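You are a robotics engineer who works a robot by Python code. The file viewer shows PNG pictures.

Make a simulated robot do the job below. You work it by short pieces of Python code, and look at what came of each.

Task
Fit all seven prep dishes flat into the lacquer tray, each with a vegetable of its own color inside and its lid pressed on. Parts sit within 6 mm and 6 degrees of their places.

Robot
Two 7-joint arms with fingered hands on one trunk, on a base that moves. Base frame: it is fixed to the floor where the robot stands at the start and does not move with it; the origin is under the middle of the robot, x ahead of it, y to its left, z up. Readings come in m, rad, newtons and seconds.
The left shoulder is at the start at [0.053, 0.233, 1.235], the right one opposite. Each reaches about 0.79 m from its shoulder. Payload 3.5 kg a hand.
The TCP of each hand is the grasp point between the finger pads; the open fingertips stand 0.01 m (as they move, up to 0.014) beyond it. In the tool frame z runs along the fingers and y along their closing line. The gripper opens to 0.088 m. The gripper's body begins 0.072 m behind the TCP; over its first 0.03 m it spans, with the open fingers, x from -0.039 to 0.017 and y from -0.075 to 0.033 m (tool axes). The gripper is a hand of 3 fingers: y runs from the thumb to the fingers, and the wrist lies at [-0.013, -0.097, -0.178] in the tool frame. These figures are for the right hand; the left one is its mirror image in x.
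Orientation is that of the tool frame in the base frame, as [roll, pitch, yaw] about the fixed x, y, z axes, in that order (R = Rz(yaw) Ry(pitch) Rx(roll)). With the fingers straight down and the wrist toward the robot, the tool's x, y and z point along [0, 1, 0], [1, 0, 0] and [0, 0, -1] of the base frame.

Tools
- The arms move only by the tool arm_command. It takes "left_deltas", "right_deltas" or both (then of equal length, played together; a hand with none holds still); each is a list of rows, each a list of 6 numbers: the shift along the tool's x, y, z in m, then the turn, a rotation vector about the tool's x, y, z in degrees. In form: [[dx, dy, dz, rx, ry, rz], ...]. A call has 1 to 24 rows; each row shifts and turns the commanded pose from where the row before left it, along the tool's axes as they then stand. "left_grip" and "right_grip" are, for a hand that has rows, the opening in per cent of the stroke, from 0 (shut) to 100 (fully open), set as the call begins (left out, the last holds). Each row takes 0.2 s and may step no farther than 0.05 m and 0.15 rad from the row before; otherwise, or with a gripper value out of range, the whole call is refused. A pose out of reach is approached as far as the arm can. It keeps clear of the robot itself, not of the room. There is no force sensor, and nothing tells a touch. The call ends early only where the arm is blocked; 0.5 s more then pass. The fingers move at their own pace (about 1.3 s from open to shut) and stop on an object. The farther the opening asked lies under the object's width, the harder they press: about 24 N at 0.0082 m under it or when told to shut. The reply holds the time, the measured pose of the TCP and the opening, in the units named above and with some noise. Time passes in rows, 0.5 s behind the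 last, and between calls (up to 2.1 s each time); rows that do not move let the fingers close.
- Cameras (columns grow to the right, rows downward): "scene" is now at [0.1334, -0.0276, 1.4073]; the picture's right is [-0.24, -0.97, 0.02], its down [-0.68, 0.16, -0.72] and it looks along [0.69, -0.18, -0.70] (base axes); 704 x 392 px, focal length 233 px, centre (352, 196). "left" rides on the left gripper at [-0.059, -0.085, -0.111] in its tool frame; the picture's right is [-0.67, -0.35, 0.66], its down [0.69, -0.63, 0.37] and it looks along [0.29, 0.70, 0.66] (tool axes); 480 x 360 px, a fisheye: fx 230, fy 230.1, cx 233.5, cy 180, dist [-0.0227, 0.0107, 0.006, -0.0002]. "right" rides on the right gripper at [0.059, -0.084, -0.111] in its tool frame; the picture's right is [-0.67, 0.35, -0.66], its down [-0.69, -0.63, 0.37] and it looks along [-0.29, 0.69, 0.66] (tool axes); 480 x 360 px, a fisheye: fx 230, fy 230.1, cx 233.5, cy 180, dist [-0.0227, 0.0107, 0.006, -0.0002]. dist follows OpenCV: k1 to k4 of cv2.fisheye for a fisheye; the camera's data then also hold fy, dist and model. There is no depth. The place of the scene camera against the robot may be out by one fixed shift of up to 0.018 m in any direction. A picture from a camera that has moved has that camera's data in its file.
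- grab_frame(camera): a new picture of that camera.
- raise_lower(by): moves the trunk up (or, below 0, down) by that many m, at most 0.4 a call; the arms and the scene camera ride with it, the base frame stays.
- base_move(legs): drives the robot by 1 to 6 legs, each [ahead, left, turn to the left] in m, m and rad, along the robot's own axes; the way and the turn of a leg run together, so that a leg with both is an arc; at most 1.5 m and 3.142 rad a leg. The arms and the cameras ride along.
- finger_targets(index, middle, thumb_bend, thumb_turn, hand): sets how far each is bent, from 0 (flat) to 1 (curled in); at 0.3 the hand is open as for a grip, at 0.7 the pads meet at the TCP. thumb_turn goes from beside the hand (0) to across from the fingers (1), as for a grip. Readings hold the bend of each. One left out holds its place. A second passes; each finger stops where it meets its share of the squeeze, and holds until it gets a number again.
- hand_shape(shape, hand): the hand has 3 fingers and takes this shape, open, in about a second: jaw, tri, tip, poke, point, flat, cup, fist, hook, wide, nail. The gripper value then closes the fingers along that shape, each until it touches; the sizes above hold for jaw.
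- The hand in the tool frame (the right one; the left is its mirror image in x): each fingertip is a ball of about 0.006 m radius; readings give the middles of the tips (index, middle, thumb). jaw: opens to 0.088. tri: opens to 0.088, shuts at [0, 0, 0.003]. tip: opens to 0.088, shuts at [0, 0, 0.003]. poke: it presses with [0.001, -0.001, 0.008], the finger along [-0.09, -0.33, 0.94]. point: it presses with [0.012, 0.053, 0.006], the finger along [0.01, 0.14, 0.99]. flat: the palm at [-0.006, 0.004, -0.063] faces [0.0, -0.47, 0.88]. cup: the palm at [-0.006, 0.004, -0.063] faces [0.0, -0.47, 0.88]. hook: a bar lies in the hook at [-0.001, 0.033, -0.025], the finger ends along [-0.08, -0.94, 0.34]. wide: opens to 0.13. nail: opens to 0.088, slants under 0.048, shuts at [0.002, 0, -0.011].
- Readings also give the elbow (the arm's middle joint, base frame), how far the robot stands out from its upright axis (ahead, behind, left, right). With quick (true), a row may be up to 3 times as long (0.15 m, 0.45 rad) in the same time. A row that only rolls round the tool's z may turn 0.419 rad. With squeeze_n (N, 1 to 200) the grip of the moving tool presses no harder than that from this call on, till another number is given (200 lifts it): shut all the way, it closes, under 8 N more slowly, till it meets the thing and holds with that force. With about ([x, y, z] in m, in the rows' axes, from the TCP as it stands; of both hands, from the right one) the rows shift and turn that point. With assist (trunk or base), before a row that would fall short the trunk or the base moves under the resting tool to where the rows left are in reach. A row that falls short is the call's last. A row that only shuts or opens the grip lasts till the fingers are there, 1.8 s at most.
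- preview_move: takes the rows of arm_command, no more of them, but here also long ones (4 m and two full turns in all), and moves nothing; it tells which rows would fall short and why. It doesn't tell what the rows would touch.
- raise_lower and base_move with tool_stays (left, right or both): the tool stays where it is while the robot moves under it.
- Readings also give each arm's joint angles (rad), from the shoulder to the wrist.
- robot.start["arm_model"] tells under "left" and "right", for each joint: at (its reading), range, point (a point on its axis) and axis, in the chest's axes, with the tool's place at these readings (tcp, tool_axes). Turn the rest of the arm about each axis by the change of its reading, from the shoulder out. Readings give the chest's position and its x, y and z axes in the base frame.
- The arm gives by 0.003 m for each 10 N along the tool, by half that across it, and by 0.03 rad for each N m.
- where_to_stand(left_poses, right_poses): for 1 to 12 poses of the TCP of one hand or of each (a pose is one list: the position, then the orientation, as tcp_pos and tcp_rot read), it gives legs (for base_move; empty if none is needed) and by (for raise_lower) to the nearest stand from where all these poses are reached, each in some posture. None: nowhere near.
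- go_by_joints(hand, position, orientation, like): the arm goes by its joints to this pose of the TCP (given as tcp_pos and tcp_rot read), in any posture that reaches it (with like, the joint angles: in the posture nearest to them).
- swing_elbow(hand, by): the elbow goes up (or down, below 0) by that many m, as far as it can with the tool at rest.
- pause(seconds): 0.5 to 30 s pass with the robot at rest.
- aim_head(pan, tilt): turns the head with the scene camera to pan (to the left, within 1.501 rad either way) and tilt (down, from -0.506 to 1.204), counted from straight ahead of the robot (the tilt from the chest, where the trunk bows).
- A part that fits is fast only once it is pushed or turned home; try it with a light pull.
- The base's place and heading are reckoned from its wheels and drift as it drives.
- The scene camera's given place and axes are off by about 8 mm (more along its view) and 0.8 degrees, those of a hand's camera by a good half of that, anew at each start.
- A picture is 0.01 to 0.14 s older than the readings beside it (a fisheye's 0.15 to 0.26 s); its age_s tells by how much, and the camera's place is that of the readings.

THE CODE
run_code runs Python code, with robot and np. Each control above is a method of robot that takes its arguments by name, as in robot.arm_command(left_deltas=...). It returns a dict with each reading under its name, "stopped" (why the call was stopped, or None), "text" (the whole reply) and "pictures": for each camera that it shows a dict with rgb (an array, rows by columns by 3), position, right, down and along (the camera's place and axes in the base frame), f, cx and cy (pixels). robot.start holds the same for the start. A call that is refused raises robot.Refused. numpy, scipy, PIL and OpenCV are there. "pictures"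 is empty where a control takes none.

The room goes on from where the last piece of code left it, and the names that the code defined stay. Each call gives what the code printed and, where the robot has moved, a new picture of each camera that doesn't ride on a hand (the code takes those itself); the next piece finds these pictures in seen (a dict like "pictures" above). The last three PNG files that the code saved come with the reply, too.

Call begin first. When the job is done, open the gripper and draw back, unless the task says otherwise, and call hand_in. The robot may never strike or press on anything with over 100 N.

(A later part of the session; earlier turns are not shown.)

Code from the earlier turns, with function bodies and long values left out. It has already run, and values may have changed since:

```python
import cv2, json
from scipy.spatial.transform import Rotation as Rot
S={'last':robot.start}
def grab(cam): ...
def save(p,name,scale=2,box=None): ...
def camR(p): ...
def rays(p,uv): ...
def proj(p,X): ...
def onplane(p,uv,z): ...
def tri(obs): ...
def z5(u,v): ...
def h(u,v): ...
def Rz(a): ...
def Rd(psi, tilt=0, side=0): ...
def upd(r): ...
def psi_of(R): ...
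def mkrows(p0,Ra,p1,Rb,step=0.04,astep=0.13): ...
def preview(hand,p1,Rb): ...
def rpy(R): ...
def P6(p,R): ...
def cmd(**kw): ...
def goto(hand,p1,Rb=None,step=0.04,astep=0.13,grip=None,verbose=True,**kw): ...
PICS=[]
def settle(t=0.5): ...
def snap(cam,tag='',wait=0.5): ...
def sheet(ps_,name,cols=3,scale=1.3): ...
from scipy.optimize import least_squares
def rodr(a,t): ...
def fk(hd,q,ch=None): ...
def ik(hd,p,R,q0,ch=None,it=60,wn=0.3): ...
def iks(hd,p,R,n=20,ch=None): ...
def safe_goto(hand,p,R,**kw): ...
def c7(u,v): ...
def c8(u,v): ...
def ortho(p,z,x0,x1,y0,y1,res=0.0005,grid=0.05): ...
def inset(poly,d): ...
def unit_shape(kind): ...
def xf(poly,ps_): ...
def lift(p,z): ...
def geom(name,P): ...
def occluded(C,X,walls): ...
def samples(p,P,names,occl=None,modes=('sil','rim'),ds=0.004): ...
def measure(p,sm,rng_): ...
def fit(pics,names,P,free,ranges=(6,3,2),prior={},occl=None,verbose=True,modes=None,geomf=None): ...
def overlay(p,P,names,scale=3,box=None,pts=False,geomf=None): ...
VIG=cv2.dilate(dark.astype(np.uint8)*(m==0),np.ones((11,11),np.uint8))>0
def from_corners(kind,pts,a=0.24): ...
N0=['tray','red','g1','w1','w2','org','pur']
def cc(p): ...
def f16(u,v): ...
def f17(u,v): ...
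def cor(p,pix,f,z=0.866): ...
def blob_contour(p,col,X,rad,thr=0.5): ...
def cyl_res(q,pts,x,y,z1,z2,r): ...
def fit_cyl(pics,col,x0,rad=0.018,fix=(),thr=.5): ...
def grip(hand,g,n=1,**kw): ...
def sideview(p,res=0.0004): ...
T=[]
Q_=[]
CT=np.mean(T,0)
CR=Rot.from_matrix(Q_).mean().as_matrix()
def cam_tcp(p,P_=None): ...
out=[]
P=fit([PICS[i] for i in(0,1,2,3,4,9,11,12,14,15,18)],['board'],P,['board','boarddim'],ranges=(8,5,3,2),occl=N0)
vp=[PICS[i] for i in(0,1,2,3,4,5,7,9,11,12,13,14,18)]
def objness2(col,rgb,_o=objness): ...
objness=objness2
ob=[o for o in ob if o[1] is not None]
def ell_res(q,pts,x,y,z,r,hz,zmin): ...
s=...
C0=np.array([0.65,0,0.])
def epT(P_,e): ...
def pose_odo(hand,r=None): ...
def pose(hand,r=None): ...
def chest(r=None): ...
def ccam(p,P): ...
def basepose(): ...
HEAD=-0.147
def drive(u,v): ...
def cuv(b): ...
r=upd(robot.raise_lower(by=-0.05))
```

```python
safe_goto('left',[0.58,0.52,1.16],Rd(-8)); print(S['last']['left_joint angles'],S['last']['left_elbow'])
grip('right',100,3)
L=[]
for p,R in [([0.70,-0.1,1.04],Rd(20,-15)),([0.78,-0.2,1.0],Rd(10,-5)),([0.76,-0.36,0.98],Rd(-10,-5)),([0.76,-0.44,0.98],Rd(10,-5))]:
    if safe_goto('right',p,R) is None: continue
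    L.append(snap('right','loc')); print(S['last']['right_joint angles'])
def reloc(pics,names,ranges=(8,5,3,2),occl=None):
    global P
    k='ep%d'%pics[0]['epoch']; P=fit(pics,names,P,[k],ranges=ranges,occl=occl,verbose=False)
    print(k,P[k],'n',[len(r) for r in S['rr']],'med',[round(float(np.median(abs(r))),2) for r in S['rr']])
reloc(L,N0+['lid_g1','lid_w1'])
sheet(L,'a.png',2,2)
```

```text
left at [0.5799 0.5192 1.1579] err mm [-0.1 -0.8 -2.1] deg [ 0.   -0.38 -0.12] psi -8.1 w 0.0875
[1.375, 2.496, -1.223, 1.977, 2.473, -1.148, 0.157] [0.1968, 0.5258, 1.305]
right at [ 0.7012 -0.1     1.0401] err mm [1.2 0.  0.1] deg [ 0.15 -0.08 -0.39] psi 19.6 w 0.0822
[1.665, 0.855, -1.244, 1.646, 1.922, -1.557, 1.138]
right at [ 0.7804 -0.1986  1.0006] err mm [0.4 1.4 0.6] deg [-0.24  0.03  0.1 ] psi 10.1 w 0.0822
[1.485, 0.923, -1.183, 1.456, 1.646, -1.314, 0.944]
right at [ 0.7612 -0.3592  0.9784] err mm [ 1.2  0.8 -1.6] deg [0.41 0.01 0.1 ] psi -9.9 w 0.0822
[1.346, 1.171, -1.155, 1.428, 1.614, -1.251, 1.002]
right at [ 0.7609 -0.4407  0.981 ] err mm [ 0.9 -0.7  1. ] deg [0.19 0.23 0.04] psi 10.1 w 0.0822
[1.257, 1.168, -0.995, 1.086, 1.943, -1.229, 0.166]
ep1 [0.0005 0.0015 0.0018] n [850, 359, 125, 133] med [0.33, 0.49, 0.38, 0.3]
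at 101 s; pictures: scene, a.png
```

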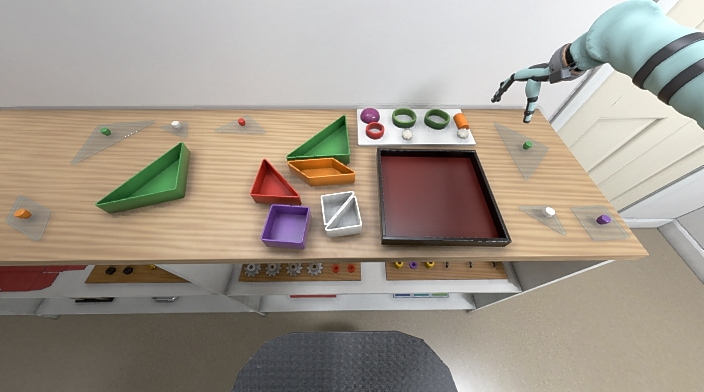

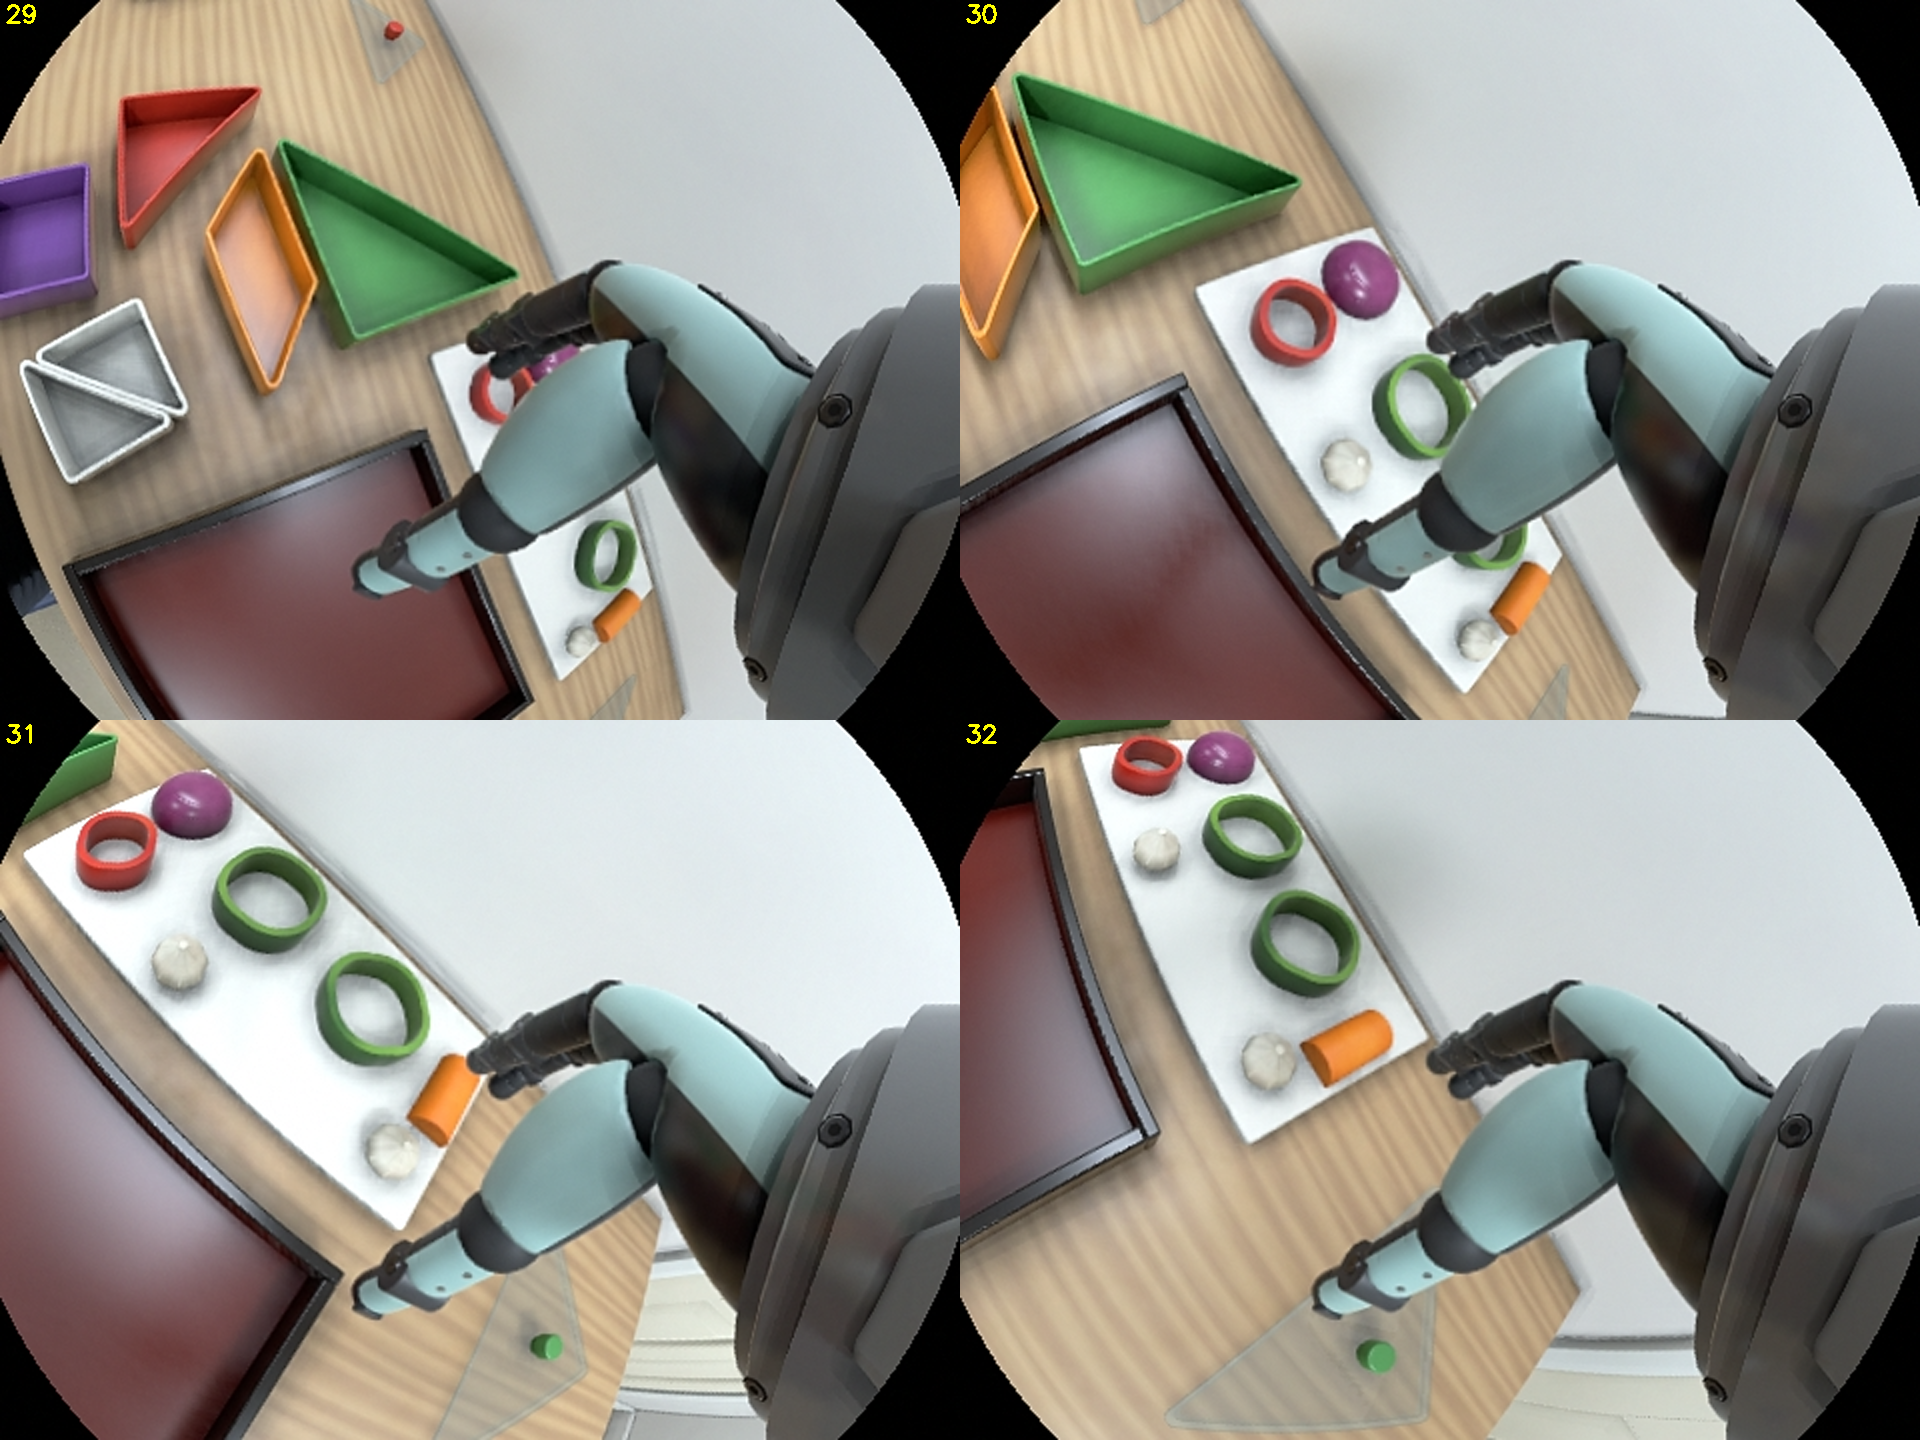

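```python
def s2(i,u,v): return (cc(PICS[i]),((u%960)/2-.5,(v%720)/2-.5))
print('garlic1',*tri([s2(30,1347,465),s2(31,180,963),s2(32,1157,850)]),'tip',tri([s2(30,1361,463),s2(31,184,943),s2(32,1163,832)])[0])
print('garlic2',*tri([s2(29,581,642),s2(30,1479,640),s2(31,393,1150),s2(32,1268,1063)]),'tip',tri([s2(30,1497,638),s2(31,409,1143),s2(32,1281,1052)])[0])
print('carrot NL',*tri([s2(30,1491,612),s2(31,408,1112),s2(32,1301,1048)]),'NR',*tri([s2(30,1510,634),s2(31,444,1146),s2(32,1329,1087)]))
sheet([ortho(cc(PICS[i]),z,0.77,0.93,-0.45,-0.29,0.0003,0.01) for i,z in((30,.88),(31,.88),(32,.88),(18,.88),(1,.88),(4,.88))],'a.png',3,1)
from scipy.optimize import minimize
def inner(nm): V=geom(nm,P); n=len(V)//5; return inset(V[:n,:2],0.0025)
def sdist(poly,pt):
    e=np.roll(poly,-1,0)-poly; e/=np.linalg.norm(e,axis=1)[:,None]; return (((np.atleast_2d(pt)[:,None]-poly[None])*np.stack([-e[:,1],e[:,0]],1)[None]).sum(2)).min(1)
def clear(nm,psi,r,rv=None,op=0.003):
    poly=inner(nm); y=np.array([np.cos(np.radians(psi)),np.sin(np.radians(psi))]); x=np.array([-y[1],y[0]]); d=r+0.006+op
    def f(c): return -min(sdist(poly,c)[0]-(rv or r),sdist(poly,np.array([c+d*y+.007*x,c+d*y-.007*x,c-d*y+.002*x])).min()-0.007)
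    s=minimize(f,poly.mean(0),method='Nelder-Mead',options=dict(xatol=1e-5,fatol=1e-6,initial_simplex=poly.mean(0)+np.array([[0,0],[.005,0],[0,.005]]))); return -s.fun,s.x
q0=np.array(S['last']['right_joint angles'])
for nm,r,rv in(('red',.024,None),('g1',.036,None),('pur',.0285,None),('w1',.0155,None),('w2',.0155,None),('org',.028,.016)):
    o=[]
    for psi in range(-70,111,10):
        c,xy=clear(nm,psi,r,rv); q,e,m,el=ik('right',np.r_[xy,0.89],Rd(psi),q0,it=30); o.append('%d:%.1f%s'%(psi,c*1000,'' if e<.001 and m>.15 else '!'))
    print(nm,' '.join(o))
for nm,xy in(('redring',(.85,-.133)),('onion',(.922,-.134)),('A',(.892,-.231)),('B',(.873,-.326)),('g1',(.82,-.22)),('g2',(.8,-.375)),('car',(.86,-.393))):
    o=[]
    for psi in range(-70,111,10):
        q,e,m,el=ik('right',np.r_[xy,0.88],Rd(psi),q0,it=30); o.append('%d:%s'%(psi,'%.1f'%q[3] if e<.001 and m>.1 else '!'))
    print(nm,' '.join(o))
```

```text
garlic1 [ 0.8197 -0.2201  0.8777] [array([ 0.5, -0.2]), array([-0.7,  0.4]), array([0.3, 0. ])] tip [ 0.8195 -0.2203  0.8949]
garlic2 [ 0.8017 -0.3771  0.8777] [array([0.2, 0.1]), array([-0.5, -0.5]), array([-0.3,  1.8]), array([ 1.1, -1.2])] tip [ 0.8045 -0.3779  0.8922]
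carrot NL [ 0.8298 -0.3798  0.8711] [array([ 0.2, -1.1]), array([-0.2,  3.4]), array([ 0.9, -1.8])] NR [ 0.8261 -0.4088  0.8726] [array([ 0. , -0.4]), array([-0.1,  1. ]), array([ 0.3, -0.6])]
red -70:-3.3! -60:-3.3! -50:-3.5! -40:-3.1! -30:-3.4 -20:-3.0 -10:-2.0 0:-0.3 10:1.4 20:1.7 30:1.5 40:1.8 50:2.5 60:2.2 70:1.6 80:-0.1 90:-1.8 100:-3.5 110:-5.2
g1 -70:5.0! -60:5.8! -50:6.7 -40:6.6 -30:6.2 -20:5.3 -10:2.8 0:0.6 10:-0.6 20:-0.9 30:-0.2 40:1.0 50:0.6 60:-0.3 70:-0.3 80:0.5 90:2.3! 100:4.9! 110:5.6!
pur -70:-2.5! -60:0.9! -50:-0.4! -40:-3.5! -30:-5.4! -20:-6.3! -10:-6.5 0:-6.3 10:-5.0 20:-2.5 30:0.9 40:-0.4 50:-3.5 60:-5.4 70:-6.3 80:-6.5 90:-6.3 100:-5.0 110:-2.5
w1 -70:-4.3! -60:-3.4! -50:-2.0! -40:-1.4! -30:-0.9! -20:-0.1 -10:-0.9 0:-2.1 10:-4.2 20:-6.4 30:-8.0 40:-9.0 50:-9.2 60:-8.7 70:-7.5 80:-5.7 90:-3.6 100:-2.5 110:-1.1
w2 -70:-1.1! -60:0.2! -50:-0.5! -40:-0.9! -30:-2.6! -20:-3.8! -10:-4.4 0:-4.8 10:-5.6 20:-5.8 30:-6.1 40:-6.4 50:-6.5 60:-6.6 70:-6.0 80:-5.4 90:-4.9 100:-4.6 110:-4.3
org -70:-4.0! -60:-5.5! -50:-7.9 -40:-11.9 -30:-15.0 -20:-17.0 -10:-18.0 0:-18.1 10:-18.0 20:-16.8 30:-14.5 40:-11.2 50:-6.9 60:-1.9 70:3.8 80:6.6 90:2.2 100:-1.4 110:-4.0
redring -70:! -60:! -50:0.6 -40:0.8 -30:0.9 -20:0.9 -10:1.0 0:1.0 10:1.0 20:0.9 30:0.8 40:0.7 50:0.5 60:! 70:! 80:! 90:! 100:! 110:!
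onion -70:! -60:! -50:! -40:! -30:! -20:! -10:! 0:! 10:! 20:! 30:! 40:! 50:! 60:! 70:! 80:! 90:! 100:! 110:!
A -70:! -60:! -50:! -40:! -30:0.3 -20:0.5 -10:0.5 0:0.5 10:0.3 20:! 30:! 40:! 50:! 60:! 70:! 80:! 90:! 100:! 110:!
B -70:! -60:! -50:! -40:0.5 -30:0.6 -20:0.6 -10:0.6 0:0.5 10:0.2 20:! 30:! 40:! 50:! 60:! 70:! 80:! 90:! 100:! 110:!
g1 -70:0.8 -60:0.9 -50:1.0 -40:1.1 -30:1.2 -20:1.2 -10:1.2 0:1.2 10:1.2 20:1.1 30:1.0 40:0.9 50:0.8 60:0.5 70:! 80:! 90:! 100:! 110:!
g2 -70:0.9 -60:1.0 -50:1.1 -40:1.2 -30:1.2 -20:1.2 -10:1.2 0:1.1 10:1.0 20:0.9 30:0.8 40:0.5 50:! 60:! 70:! 80:! 90:! 100:! 110:!
car -70:! -60:! -50:0.2 -40:0.5 -30:0.6 -20:0.6 -10:0.5 0:0.2 10:! 20:! 30:! 40:! 50:! 60:! 70:! 80:! 90:! 100:! 110:!
at 101 s; pictures: a.png
```

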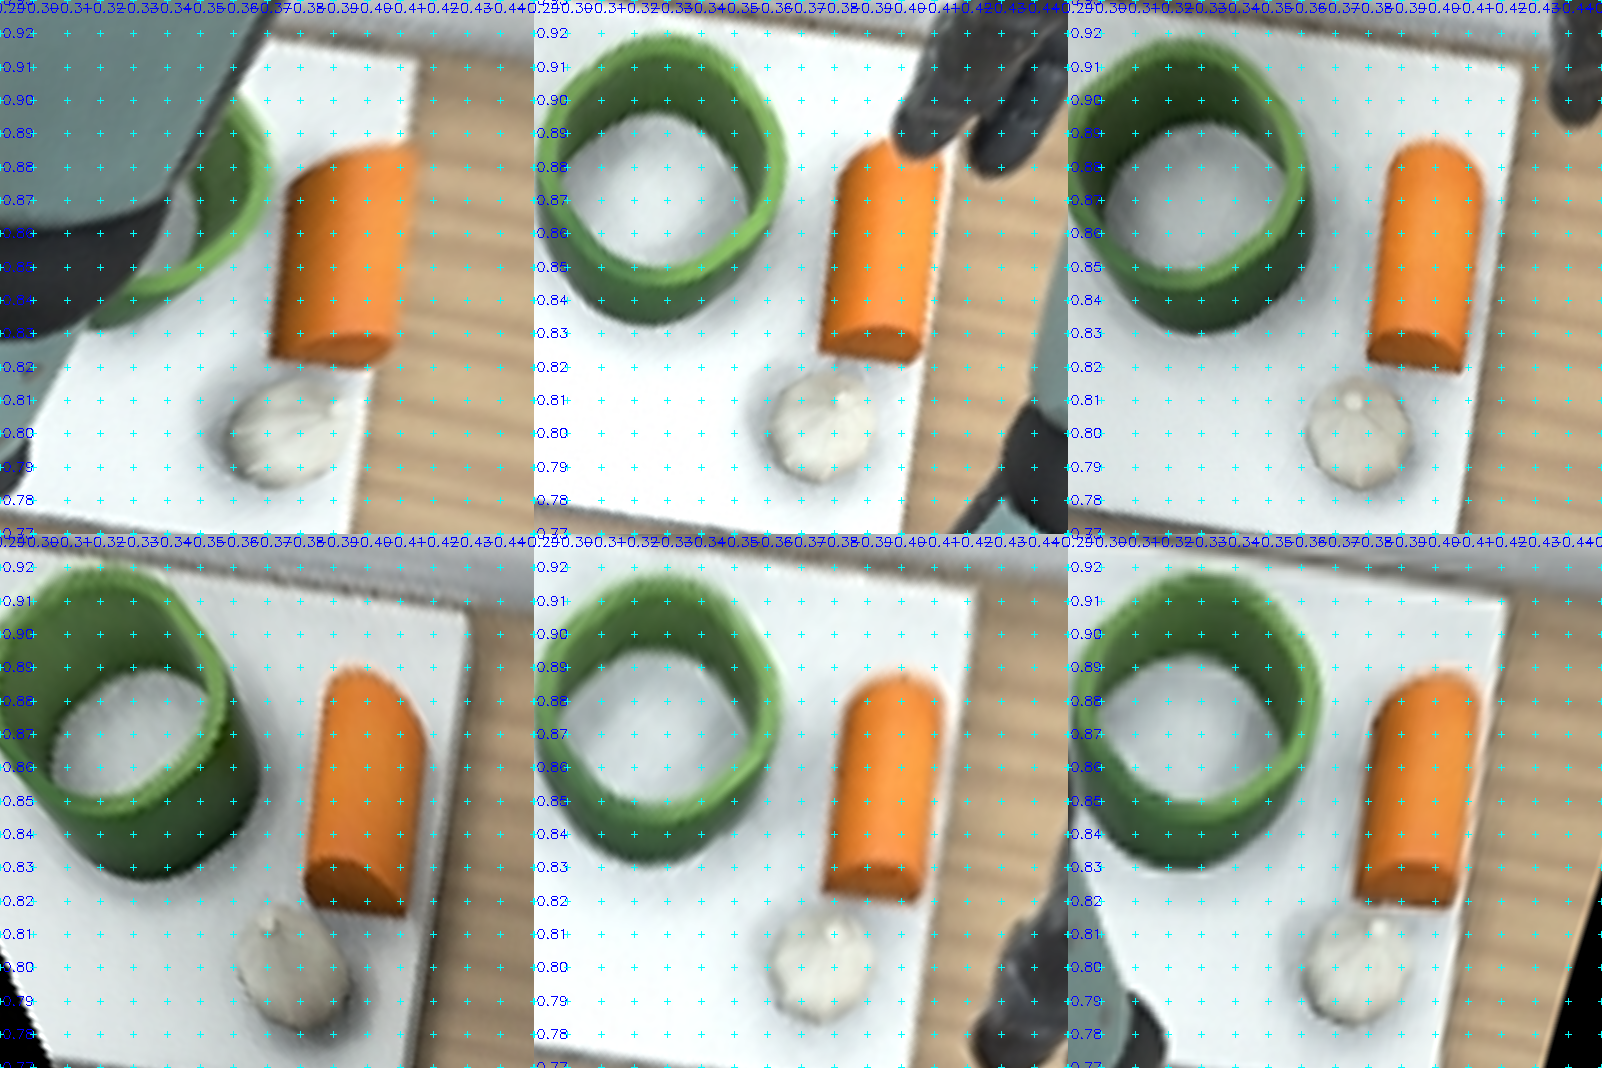

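```python
goto('right',[0.72,-0.25,1.1],Rd(10))
r=upd(robot.raise_lower(by=-0.08)); print(r['text'])
def reach(xy,z,psis,hand='right',tilt=0,side=0):
    q0=np.array(S['last'][hand+'_joint angles']); o=[]
    for psi in psis:
        q,e,m,el=ik(hand,np.r_[xy,z],Rd(psi,tilt,side),q0,it=30); o.append('%d:%s'%(psi,'%.1f/%.2f'%(q[3],el[2]) if e<.001 and m>.1 else '!'))
    return ' '.join(o)
for nm,xy in(('redring',(.85,-.133)),('onion',(.922,-.134)),('A',(.892,-.231)),('B',(.873,-.326)),('g1',(.82,-.22)),('g2',(.8,-.375)),('car',(.86,-.393)),('red',(.69,.145)),('org',(.72,.03)),('w2',(.578,-.013)),('pur',(.58,.11)),('dg1',(.81,0))):
    print(nm,reach(xy,0.88,range(-60,101,15)))
```

```text
right at [ 0.7196 -0.2483  1.0999] err mm [-0.4  1.7 -0.1] deg [-0.05 -0.04  0.2 ] psi 10.2 w 0.0822
time_s: 104.0
left_tcp_pos: [0.5784, 0.5208, 1.0785]
left_tcp_rot: [3.139, 0.0, 1.432]
left_gripper_width: 0.0875
left_shape: jaw
left_bend: [0.3, 0.3, 0.3, 0.97]
left_fingertips: [[-0.0054, 0.05, 0.0025], [0.0091, 0.0499, 0.0029], [0.0009, -0.0492, 0.0009]]
left_joint angles: [1.861, 2.566, -1.36, 2.009, 2.423, -1.459, 0.328]
left_elbow: [0.2087, 0.5323, 1.161]
right_tcp_pos: [0.7167, -0.2496, 1.0226]
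right_tcp_rot: [3.136, 0.005, 1.745]
right_gripper_width: 0.0822
right_shape: jaw
right_bend: [0.3, 0.3, 0.35, 0.97]
right_fingertips: [[0.0043, 0.0483, 0.0018], [-0.0085, 0.0504, 0.0037], [-0.0001, -0.05, 0.0007]]
right_joint angles: [1.559, 1.34, -0.939, 1.895, 1.834, -1.491, 1.079]
right_elbow: [0.4067, -0.4571, 1.1368]
trunk travel left (down, up): [-0.163, 0.292]
robot x, y, heading: [0.1939, 0.0482, -0.154]
stands out: [0.628, 0.261, 0.593, 0.533]
chest position: [0.2307, 0.0417, 1.0819]
chest axes: [[0.9634, -0.1466, -0.2246], [0.1503, 0.9886, -0.0005], [0.2221, -0.0333, 0.9745]]
head pan, tilt: [-0.002, 0.85]
redring -60:0.9/1.08 -45:1.1/1.07 -30:1.2/1.06 -15:1.3/1.05 0:1.3/1.05 15:1.3/1.04 30:1.2/1.03 45:1.1/1.03 60:0.9/1.03 75:0.5/1.05 90:!
onion -60:! -45:! -30:0.5/1.07 -15:0.7/1.06 0:0.7/1.05 15:0.6/1.05 30:0.3/1.07 45:! 60:! 75:! 90:!
A -60:0.6/1.07 -45:0.8/1.06 -30:1.0/1.06 -15:1.0/1.05 0:1.0/1.04 15:0.9/1.04 30:0.8/1.04 45:0.4/1.06 60:! 75:! 90:!
B -60:0.8/1.07 -45:1.0/1.06 -30:1.1/1.05 -15:1.1/1.05 0:1.0/1.04 15:0.9/1.04 30:0.7/1.04 45:! 60:! 75:! 90:!
g1 -60:1.3/1.09 -45:1.4/1.07 -30:1.5/1.06 -15:1.5/1.05 0:1.5/1.05 15:1.4/1.04 30:1.3/1.03 45:1.2/1.03 60:1.0/1.02 75:0.8/1.03 90:0.3/1.07
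g2 -60:1.3/1.07 -45:1.4/1.07 -30:1.5/1.06 -15:1.4/1.06 0:1.4/1.05 15:1.3/1.04 30:1.1/1.03 45:0.9/1.03 60:0.7/1.04 75:! 90:!
car -60:0.9/1.06 -45:1.0/1.06 -30:1.0/1.05 -15:1.0/1.05 0:0.9/1.04 15:0.8/1.04 30:0.4/1.06 45:! 60:! 75:! 90:!
red -60:! -45:1.1/1.15 -30:1.2/1.13 -15:1.4/1.10 0:1.5/1.08 15:1.6/1.06 30:1.6/1.05 45:1.6/1.04 60:1.5/1.03 75:1.4/1.03 90:1.2/1.02
org -60:! -45:1.4/1.17 -30:1.6/1.12 -15:1.7/1.09 0:1.7/1.07 15:1.8/1.05 30:1.7/1.04 45:1.7/1.03 60:1.6/1.02 75:1.5/1.02 90:1.3/1.01
w2 -60:! -45:! -30:! -15:! 0:2.3/1.10 15:2.4/1.07 30:2.4/1.05 45:2.3/1.03 60:2.3/1.02 75:2.2/1.02 90:2.1/1.02
pur -60:! -45:! -30:! -15:1.9/1.19 0:2.0/1.13 15:2.0/1.09 30:2.1/1.06 45:2.1/1.04 60:2.0/1.03 75:2.0/1.02 90:1.9/1.02
dg1 -60:0.8/1.10 -45:1.0/1.09 -30:1.2/1.07 -15:1.3/1.06 0:1.4/1.05 15:1.4/1.04 30:1.3/1.03 45:1.3/1.03 60:1.1/1.03 75:0.9/1.03 90:0.6/1.04
at 104 s; pictures: scene
```

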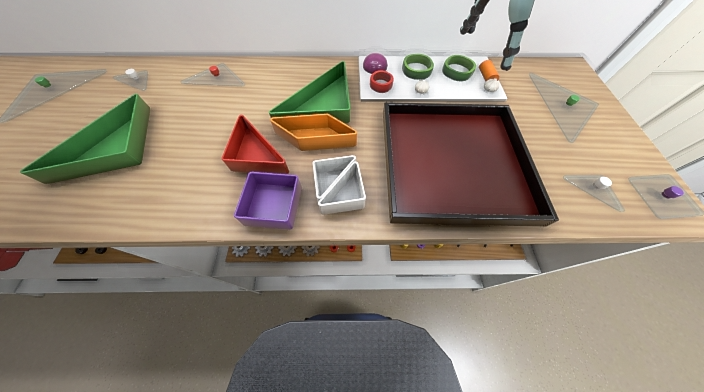

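```python
safe_goto('left',[0.68,0.46,1.1],Rd(-8)); print(S['last']['left_joint angles'])
def here():
    p=grab('right'); p['id']=-1; p['epoch']=S.get('epoch',0); return cam_tcp(p)
def rows_cmd(rows,grip=None,**kw):
    for i in range(0,len(rows),24):
        a={'right_deltas':rows[i:i+24]}
        if grip is not None and i==0: a['right_grip']=grip
        r=cmd(**a,**kw)
        if r.get('stopped') or 'fell short' in r['text'] or 'short by' in r['text']:
            print('!!',r['text'][:400]); S['halt']=True; raise RuntimeError('move stopped')
    return r
def mv(p1,Rb=None,step=0.04,astep=0.13,grip=None,refine=0,check=True,quiet=False,**kw):
    p1=np.array(p1,float); p0,Ra=here(); Rb=Ra if Rb is None else Rb
    if check and (np.linalg.norm(p1-p0)>0.01 or np.linalg.norm(Rot.from_matrix(Ra.T@Rb).as_rotvec())>.05):
        t=robot.preview_move(right_deltas=mkrows(p0,Ra,p1,Rb,0.06,0.2))['text']
        if 'every row' not in t: raise RuntimeError('preview: '+t)
    r=rows_cmd(mkrows(p0,Ra,p1,Rb,step,astep),grip,**kw); p,R=here()
    for _ in range(refine):
        if np.linalg.norm(p-p1)<0.0004 and np.linalg.norm(Rot.from_matrix(R@Rb.T).as_rotvec())<0.003: break
        r=rows_cmd(mkrows(p,R,p1,Rb,step,astep)); p,R=here()
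    if not quiet: print('at',p,'err',((p-p1)*1000).round(1),np.degrees(Rot.from_matrix(R@Rb.T).as_rotvec()).round(2),'psi %.1f'%psi_of(R),'w',r['right_gripper_width'],'elbow z',r['right_elbow'][2])
    return r
def rel(d,n=1,dpsi=0,grip=None,quiet=False,**kw):
    p0,Ra=here(); d=np.array(d,float)
    rows=mkrows(p0,Ra,p0+d,Rz(dpsi)@Ra,max(np.linalg.norm(d)/n,1e-6)*1.0001 if np.linalg.norm(d)/n<0.045 else 0.045,0.1)
    r=rows_cmd(rows,grip,**kw); p,R=here()
    if not quiet: print('rel',(d*1000).round(1),'moved',((p-p0)*1000).round(1),'at',p,'rot',np.degrees(Rot.from_matrix(R@Ra.T).as_rotvec()).round(2),'w',r['right_gripper_width'])
    return r
def G(g,n=1,**kw):
    r=rows_cmd([[0.]*6]*n,g,**kw); print('grip',g,'w',r['right_gripper_width'],r['right_bend'],r['right_fingertips']); return r
def gp(w): return float(np.clip(w/0.088*100,0,100))
def tcp_for(c,psi,z):
    R=Rd(psi); return np.r_[c[:2],z]+R@[0.001,0,0],R
def view(p,scale=4,box=(60,60,330,340),marks=(),names=()):
    q=cc(p); im=overlay(p,P,names,scale)
    for X in marks:
        for uv in (proj(q,X)+.5)*scale-.5: cv2.circle(im,(int(uv[0]),int(uv[1])),2,(0,0,255),-1)
    return im[box[1]*scale:box[3]*scale,box[0]*scale:box[2]*scale]
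def circ(c,r,z,n=24): a=np.linspace(0,2*np.pi,n,endpoint=False); return np.c_[c[0]+r*np.cos(a),c[1]+r*np.sin(a),np.full(n,z)]
def show(*ims,name='a.png',cols=None): sheet(list(ims),name,cols or len(ims),1)
VEG={'red':(.8502,-.1332),'onion':(.9222,-.1337),'A':(.8922,-.231),'B':(.8726,-.3262),'ga1':(.8197,-.2201),'ga2':(.802,-.3772),'car':(.856,-.397)}
mv(*tcp_for(VEG['red'],50,0.96),grip=gp(0.064))
mv(*tcp_for(VEG['red'],50,0.915),refine=1)
p=snap('right'); show(view(p,marks=[circ(VEG['red'],.024,.89)]))
print(S['last']['right_fingertips'])
```

```text
left at [0.6827 0.4579 1.1001] err mm [ 2.7 -2.1  0.1] deg [-0.1   0.11  0.09] psi -7.9 w 0.0875
[1.766, 2.19, -1.204, 1.901, 2.286, -1.447, 0.621]
at [ 0.85   -0.1332  0.9575] err [ 0.6 -0.7 -2.5] [-0.34  0.15  0.07] psi 50.1 w 0.0637 elbow z 1.0749
at [ 0.8507 -0.1335  0.9147] err [ 1.2 -1.  -0.3] [ 0.06 -0.07  0.04] psi 50.0 w 0.0637 elbow z 1.0492
[[0.0041, 0.0365, 0.0042], [-0.0083, 0.037, 0.003], [0.0004, -0.0397, 0.0023]]
at 110 s; pictures: scene, a.png
```

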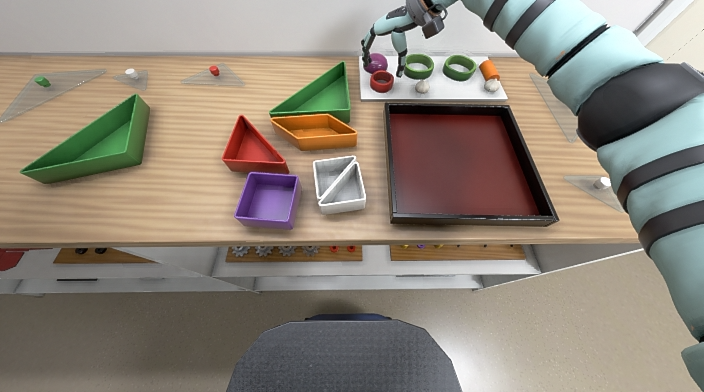

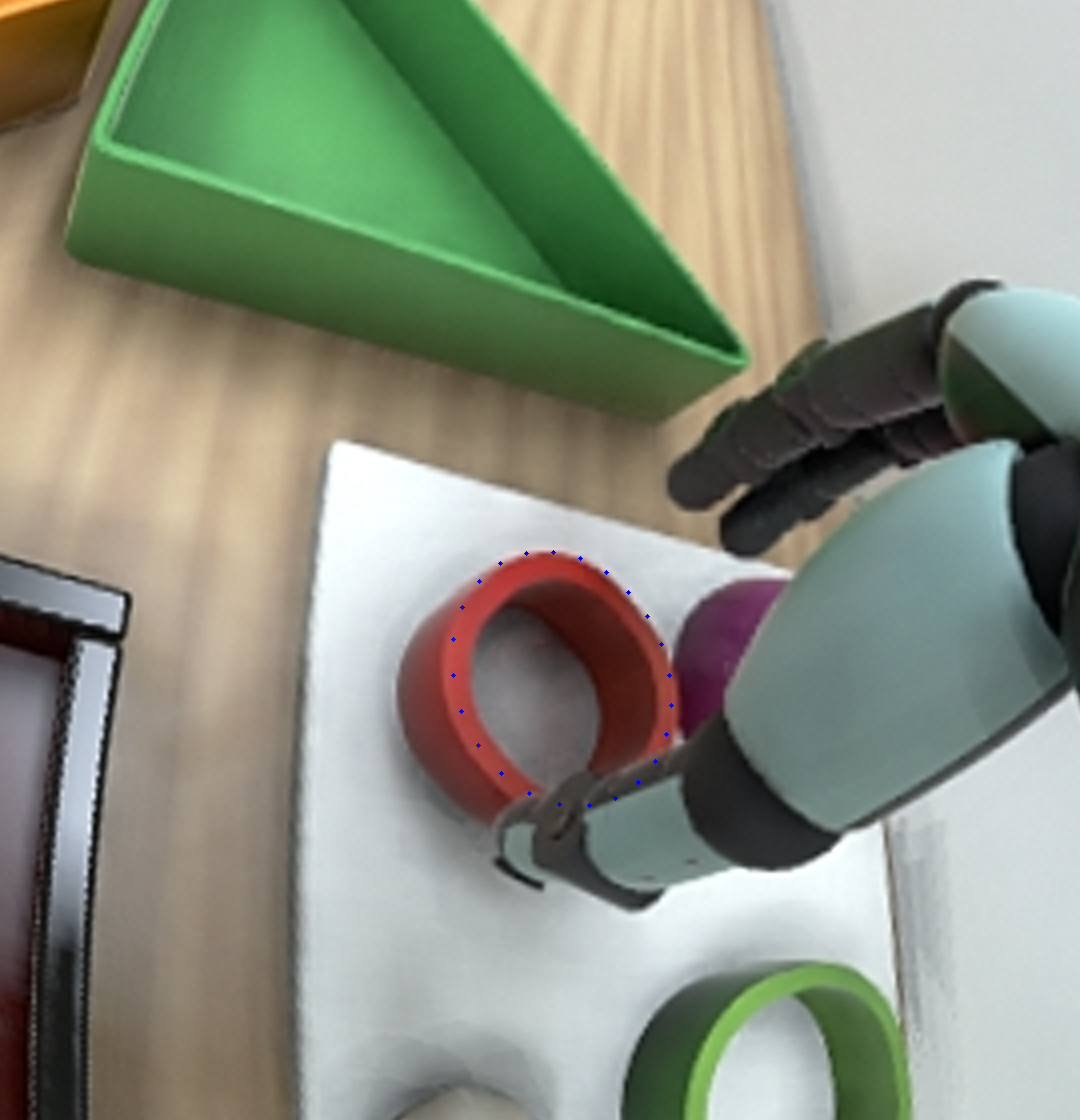

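```python
mv(*tcp_for(VEG['red'],50,0.8845),step=0.01)
G(0,1,squeeze_n=8)
G(0,3)
p1=snap('right')
rel([0,0,0.02],3); rel([0,0,0.05],2)
p2=snap('right'); show(view(p1,3),view(p2,3))
```

```text
at [ 0.8496 -0.1316  0.8848] err [0.2 1.  0.3] [ 0.11 -0.15  0.06] psi 50.1 w 0.0637 elbow z 1.0336
grip 0 w 0.0478 [0.5, 0.48, 0.47, 0.99] [[0.0048, 0.0271, 0.0043], [-0.0095, 0.0303, 0.0044], [-0.0002, -0.0335, 0.0026]]
grip 0 w 0.0441 [0.51, 0.5, 0.5, 1.0] [[0.0043, 0.0269, 0.0031], [-0.0095, 0.0277, 0.0032], [0.0, -0.0304, 0.0016]]
rel [ 0.  0. 20.] moved [ 2.3  0.3 20.1] at [ 0.852  -0.1314  0.9051] rot [-0.04 -0.09 -0.12] w 0.0441
rel [ 0.  0. 50.] moved [-1.1 -1.1 49.1] at [ 0.8508 -0.1326  0.9542] rot [-0.02  0.63  0.06] w 0.0441
at 116 s; pictures: scene, a.png
```

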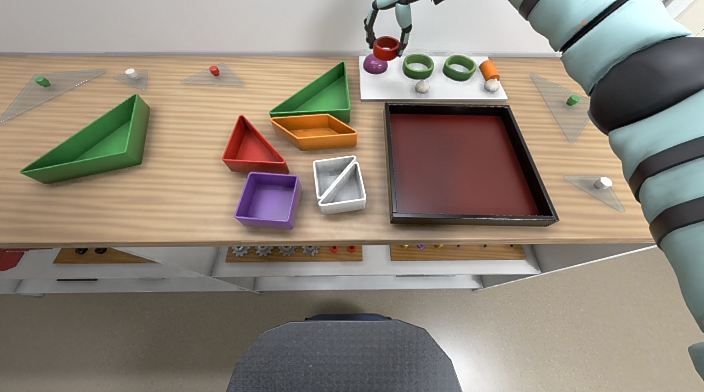

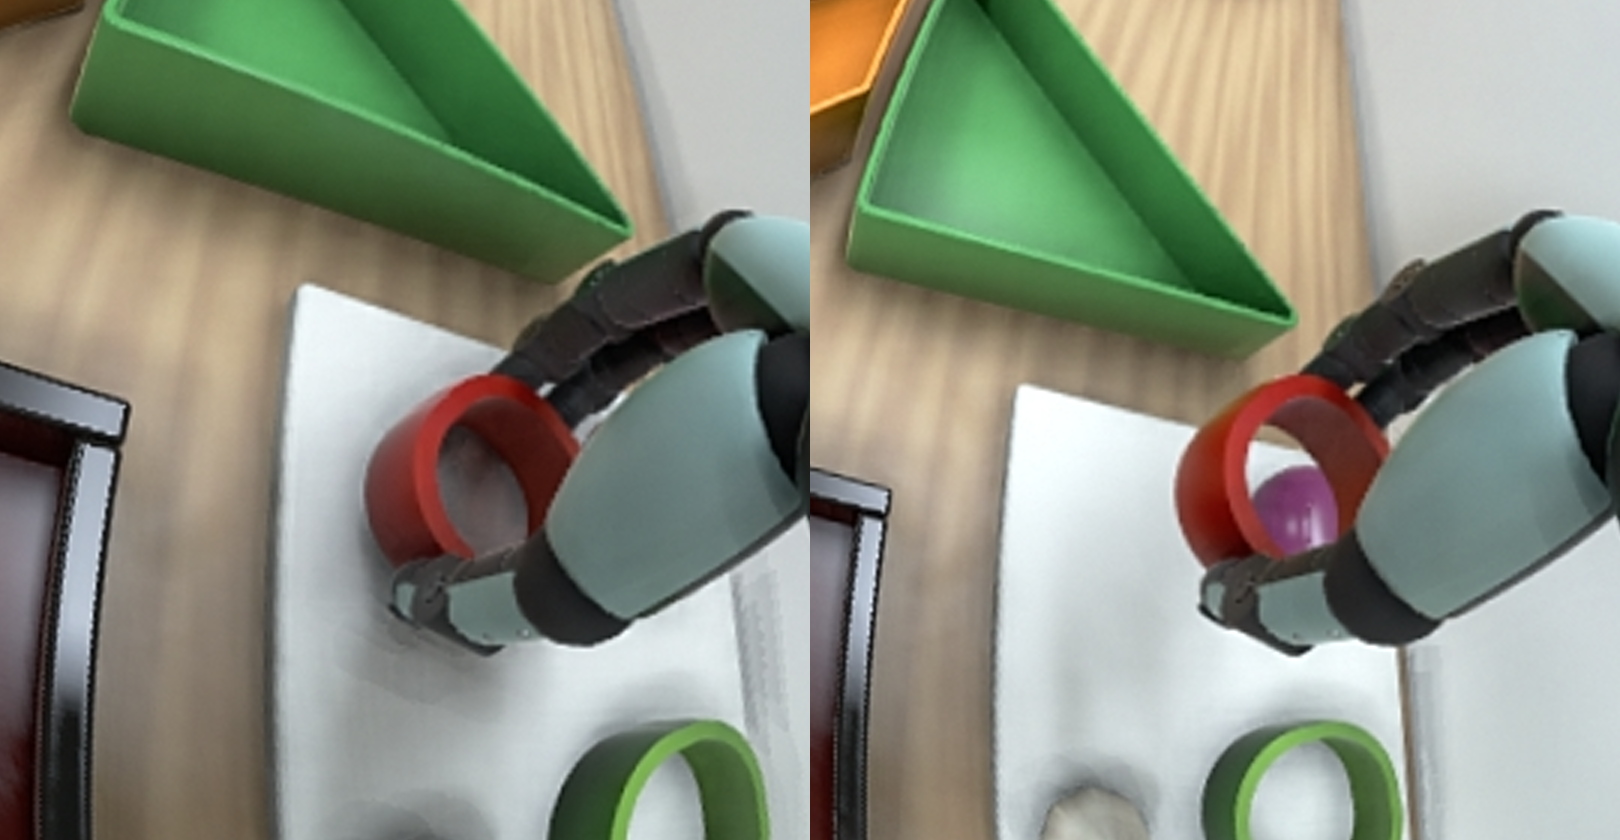

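```python
c,xy=clear('red',50,0.0225,0.0243); print(c,xy)
R=Rd(50); tgt=np.r_[xy,0]+R@[0.001,0.0016,0]
mv([tgt[0],tgt[1],0.955],R)
mv([tgt[0],tgt[1],0.922],R,refine=1)
p=snap('right'); show(view(p,names=['red','pur'],marks=[circ(xy,.024,.922+.0055)]))
```

```text
0.0027386453592272535 [0.6832 0.1421]
at [0.6806 0.1453 0.9543] err [-2.8  1.4 -0.7] [ 0.01 -0.38 -0.23] psi 49.8 w 0.0439 elbow z 1.0909
at [0.6821 0.1448 0.9218] err [-1.3  0.8 -0.2] [ 0.04 -0.21 -0.17] psi 49.8 w 0.0438 elbow z 1.0722
at 120 s; pictures: scene, a.png
```

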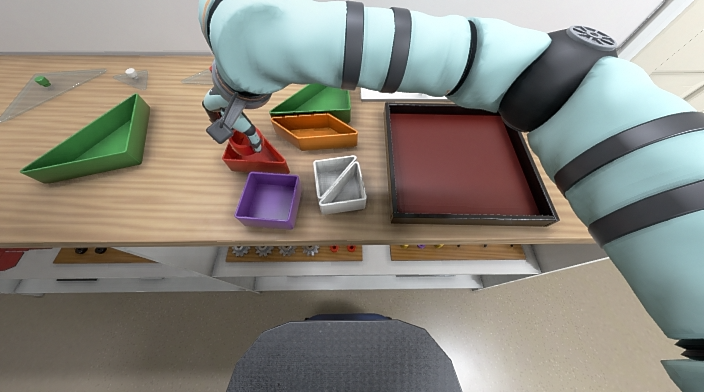

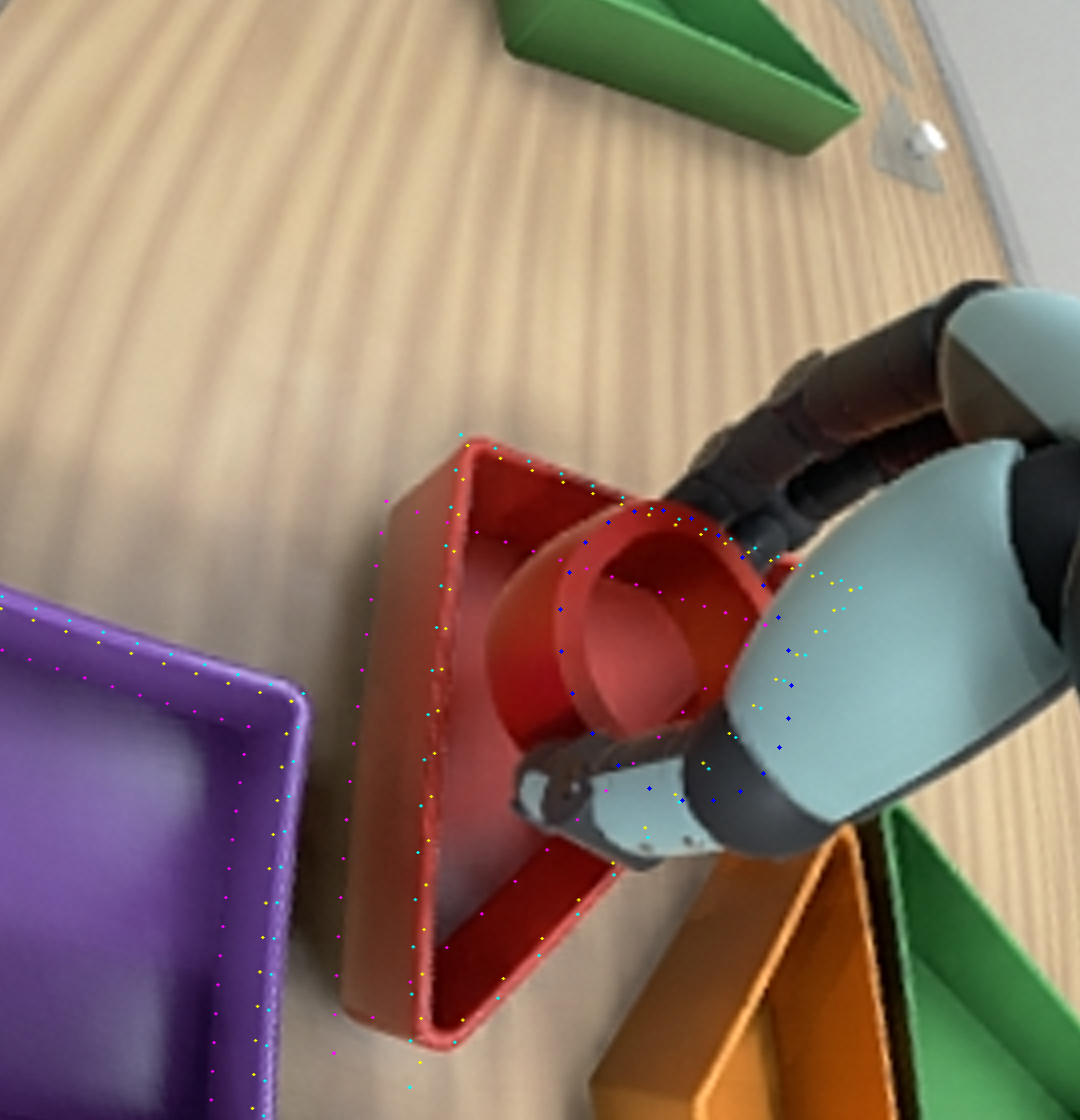

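```python
PALM=np.zeros((360,480),np.uint8)
cv2.fillPoly(PALM,[(np.array([(735,325),(780,318),(880,350),(1010,450),(1130,375),(1150,345),(1200,345),(1200,900),(950,900),(910,800),(910,735),(850,660),(810,590),(740,420)])/2.5).astype(np.int32)],1)
TOOLCAM=dict(PICS[0]); TOOLCAM.update(position=CT,right=CR[:,0],down=CR[:,1],along=CR[:,2])
def hull_mask(m,circles):
    pts=np.concatenate([np.c_[u+r*np.cos(np.linspace(0,6.28,16)),v+r*np.sin(np.linspace(0,6.28,16))] for u,v,r in circles])
    cv2.fillConvexPoly(m,cv2.convexHull(pts.astype(np.int32)),1)
def handmask(p,extra=()):
    m=PALM.copy(); t=np.array(p['state']['right_fingertips']); uv=proj(TOOLCAM,t)
    b=np.array([305,203.]); th=uv[2]; mid=b+(th-b)*0.42+[2,8]
    hull_mask(m,[(*b,34),(*(b+(th-b)*.25+[0,3]),36),(*mid,27)]); hull_mask(m,[(*mid,25),(*(b+(th-b)*.8+[0,2]),21),(*th,16)])
    k=np.array([310,148.]); bul=(k+uv[0])/2+[-5,-7]
    hull_mask(m,[(*k,20),(*uv[0],11),(*bul,14)]); hull_mask(m,[(*(k+[0,15]),16),(*uv[1],11)])
    for X,r in extra:
        u=proj(TOOLCAM,X)[0]; hull_mask(m,[(*u,r/np.linalg.norm(np.array(X)-CT)*240)])
    return (cv2.dilate(m,np.ones((5,5),np.uint8))>0)|VIG
_snap=snap
def snap(cam='right',tag='',wait=0.5,extra=None):
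    p=_snap(cam,tag,wait)
    if cam=='right': p['mask']=handmask(p,S.get('extra',()) if extra is None else extra)
    return p
def locate(p,names,ranges=(6,3,2),occl=None,sp=(.002,.003)):
    global P
    k='im%d'%p['id']; P=fit([p],names,P,[k],ranges=ranges,occl=occl,verbose=False,prior={k:(np.zeros(6),np.array([sp[0]]*3+[sp[1]]*3))})
    t,R=cam_tcp(p); t0,R0_=cam_tcp(p,{kk:v for kk,v in P.items() if kk!=k})
    print('vis',t,'psi %.2f'%psi_of(R),'corr',((t-t0)*1000).round(1),np.degrees(P[k][3:]).round(2),'reading-vis',((pose('right',p['state'])[0]-t)*1000).round(1),'n',len(S['rr'][0]),'med %.2f'%np.median(abs(S['rr'][0])))
    return t,R
S['extra']=[([-.001,-.0016,.004],.03)]
p['mask']=handmask(p,S['extra']); locate(p,N0)
for d in([0,0,0],[0.001,0,0],[0.001,0,0],[0,0.001,0],[0,-0.002,0],[-.002,0.001,0]):
    rel(d); p=snap(); locate(p,N0)
im=overlay(p,P,N0,3,pts=True); im[cv2.resize(p['mask'].astype(np.uint8),None,fx=3,fy=3,interpolation=0)>0,2]=255; show(im)
```

```text
vis [0.6806 0.1445 0.9219] psi 49.90 corr [-1.5 -0.4 -0. ] [-0.09 -0.11  0.03] reading-vis [ 0.7 -0.2  0.3] n 312 med 0.29
rel [0. 0. 0.] moved [-0.1 -0.   0. ] at [0.682  0.1448 0.9219] rot [-0.01 -0.    0.  ] w 0.0437
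vis [0.6806 0.1445 0.9218] psi 49.91 corr [-1.5 -0.4 -0. ] [-0.09 -0.12  0.04] reading-vis [ 0.7 -0.2  0.4] n 312 med 0.29
rel [1. 0. 0.] moved [ 1.  -1.3 -0.9] at [0.6831 0.1435 0.921 ] rot [-0.17  0.01 -0.04] w 0.0437
vis [0.6814 0.1445 0.9217] psi 49.89 corr [-0.4  0.1 -1. ] [-0.06 -0.13  0.05] reading-vis [ 0.8 -1.   1.4] n 309 med 0.30
rel [1. 0. 0.] moved [ 3.2 -0.8 -2.4] at [0.685  0.1435 0.9202] rot [-0.05  0.07  0.02] w 0.0437
vis [0.6827 0.1444 0.9209] psi 49.90 corr [-2.2  0.8  0.4] [-0.05 -0.17  0.04] reading-vis [ 0.6 -0.4  0.4] n 302 med 0.30
rel [0. 1. 0.] moved [-0.2  2.2  0.5] at [0.6847 0.1457 0.9209] rot [ 0.03 -0.11  0.06] w 0.0433
vis [0.6834 0.1454 0.9206] psi 49.87 corr [-1.7 -0.  -0.5] [-0.04 -0.12  0.02] reading-vis [ 1.9 -0.1  0.4] n 303 med 0.28
rel [ 0. -2.  0.] moved [-0.  -2.5 -0.5] at [0.6851 0.1429 0.9206] rot [-0.02  0.06  0.01] w 0.0433
vis [0.6832 0.1435 0.9209] psi 49.88 corr [-2.   0.6  0.3] [-0.03 -0.13  0.03] reading-vis [ 1.7 -0.2  0.7] n 308 med 0.27
rel [-2.  1.  0.] moved [-1.3  2.3  1.8] at [0.6839 0.1452 0.9224] rot [ 0.15 -0.09 -0.04] w 0.0433
vis [0.6814 0.1447 0.9214] psi 49.88 corr [-2.4 -0.6 -1.1] [-0.07 -0.1   0.03] reading-vis [2.3 0.5 0.4] n 311 med 0.27
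at 126 s; pictures: scene, a.png
```

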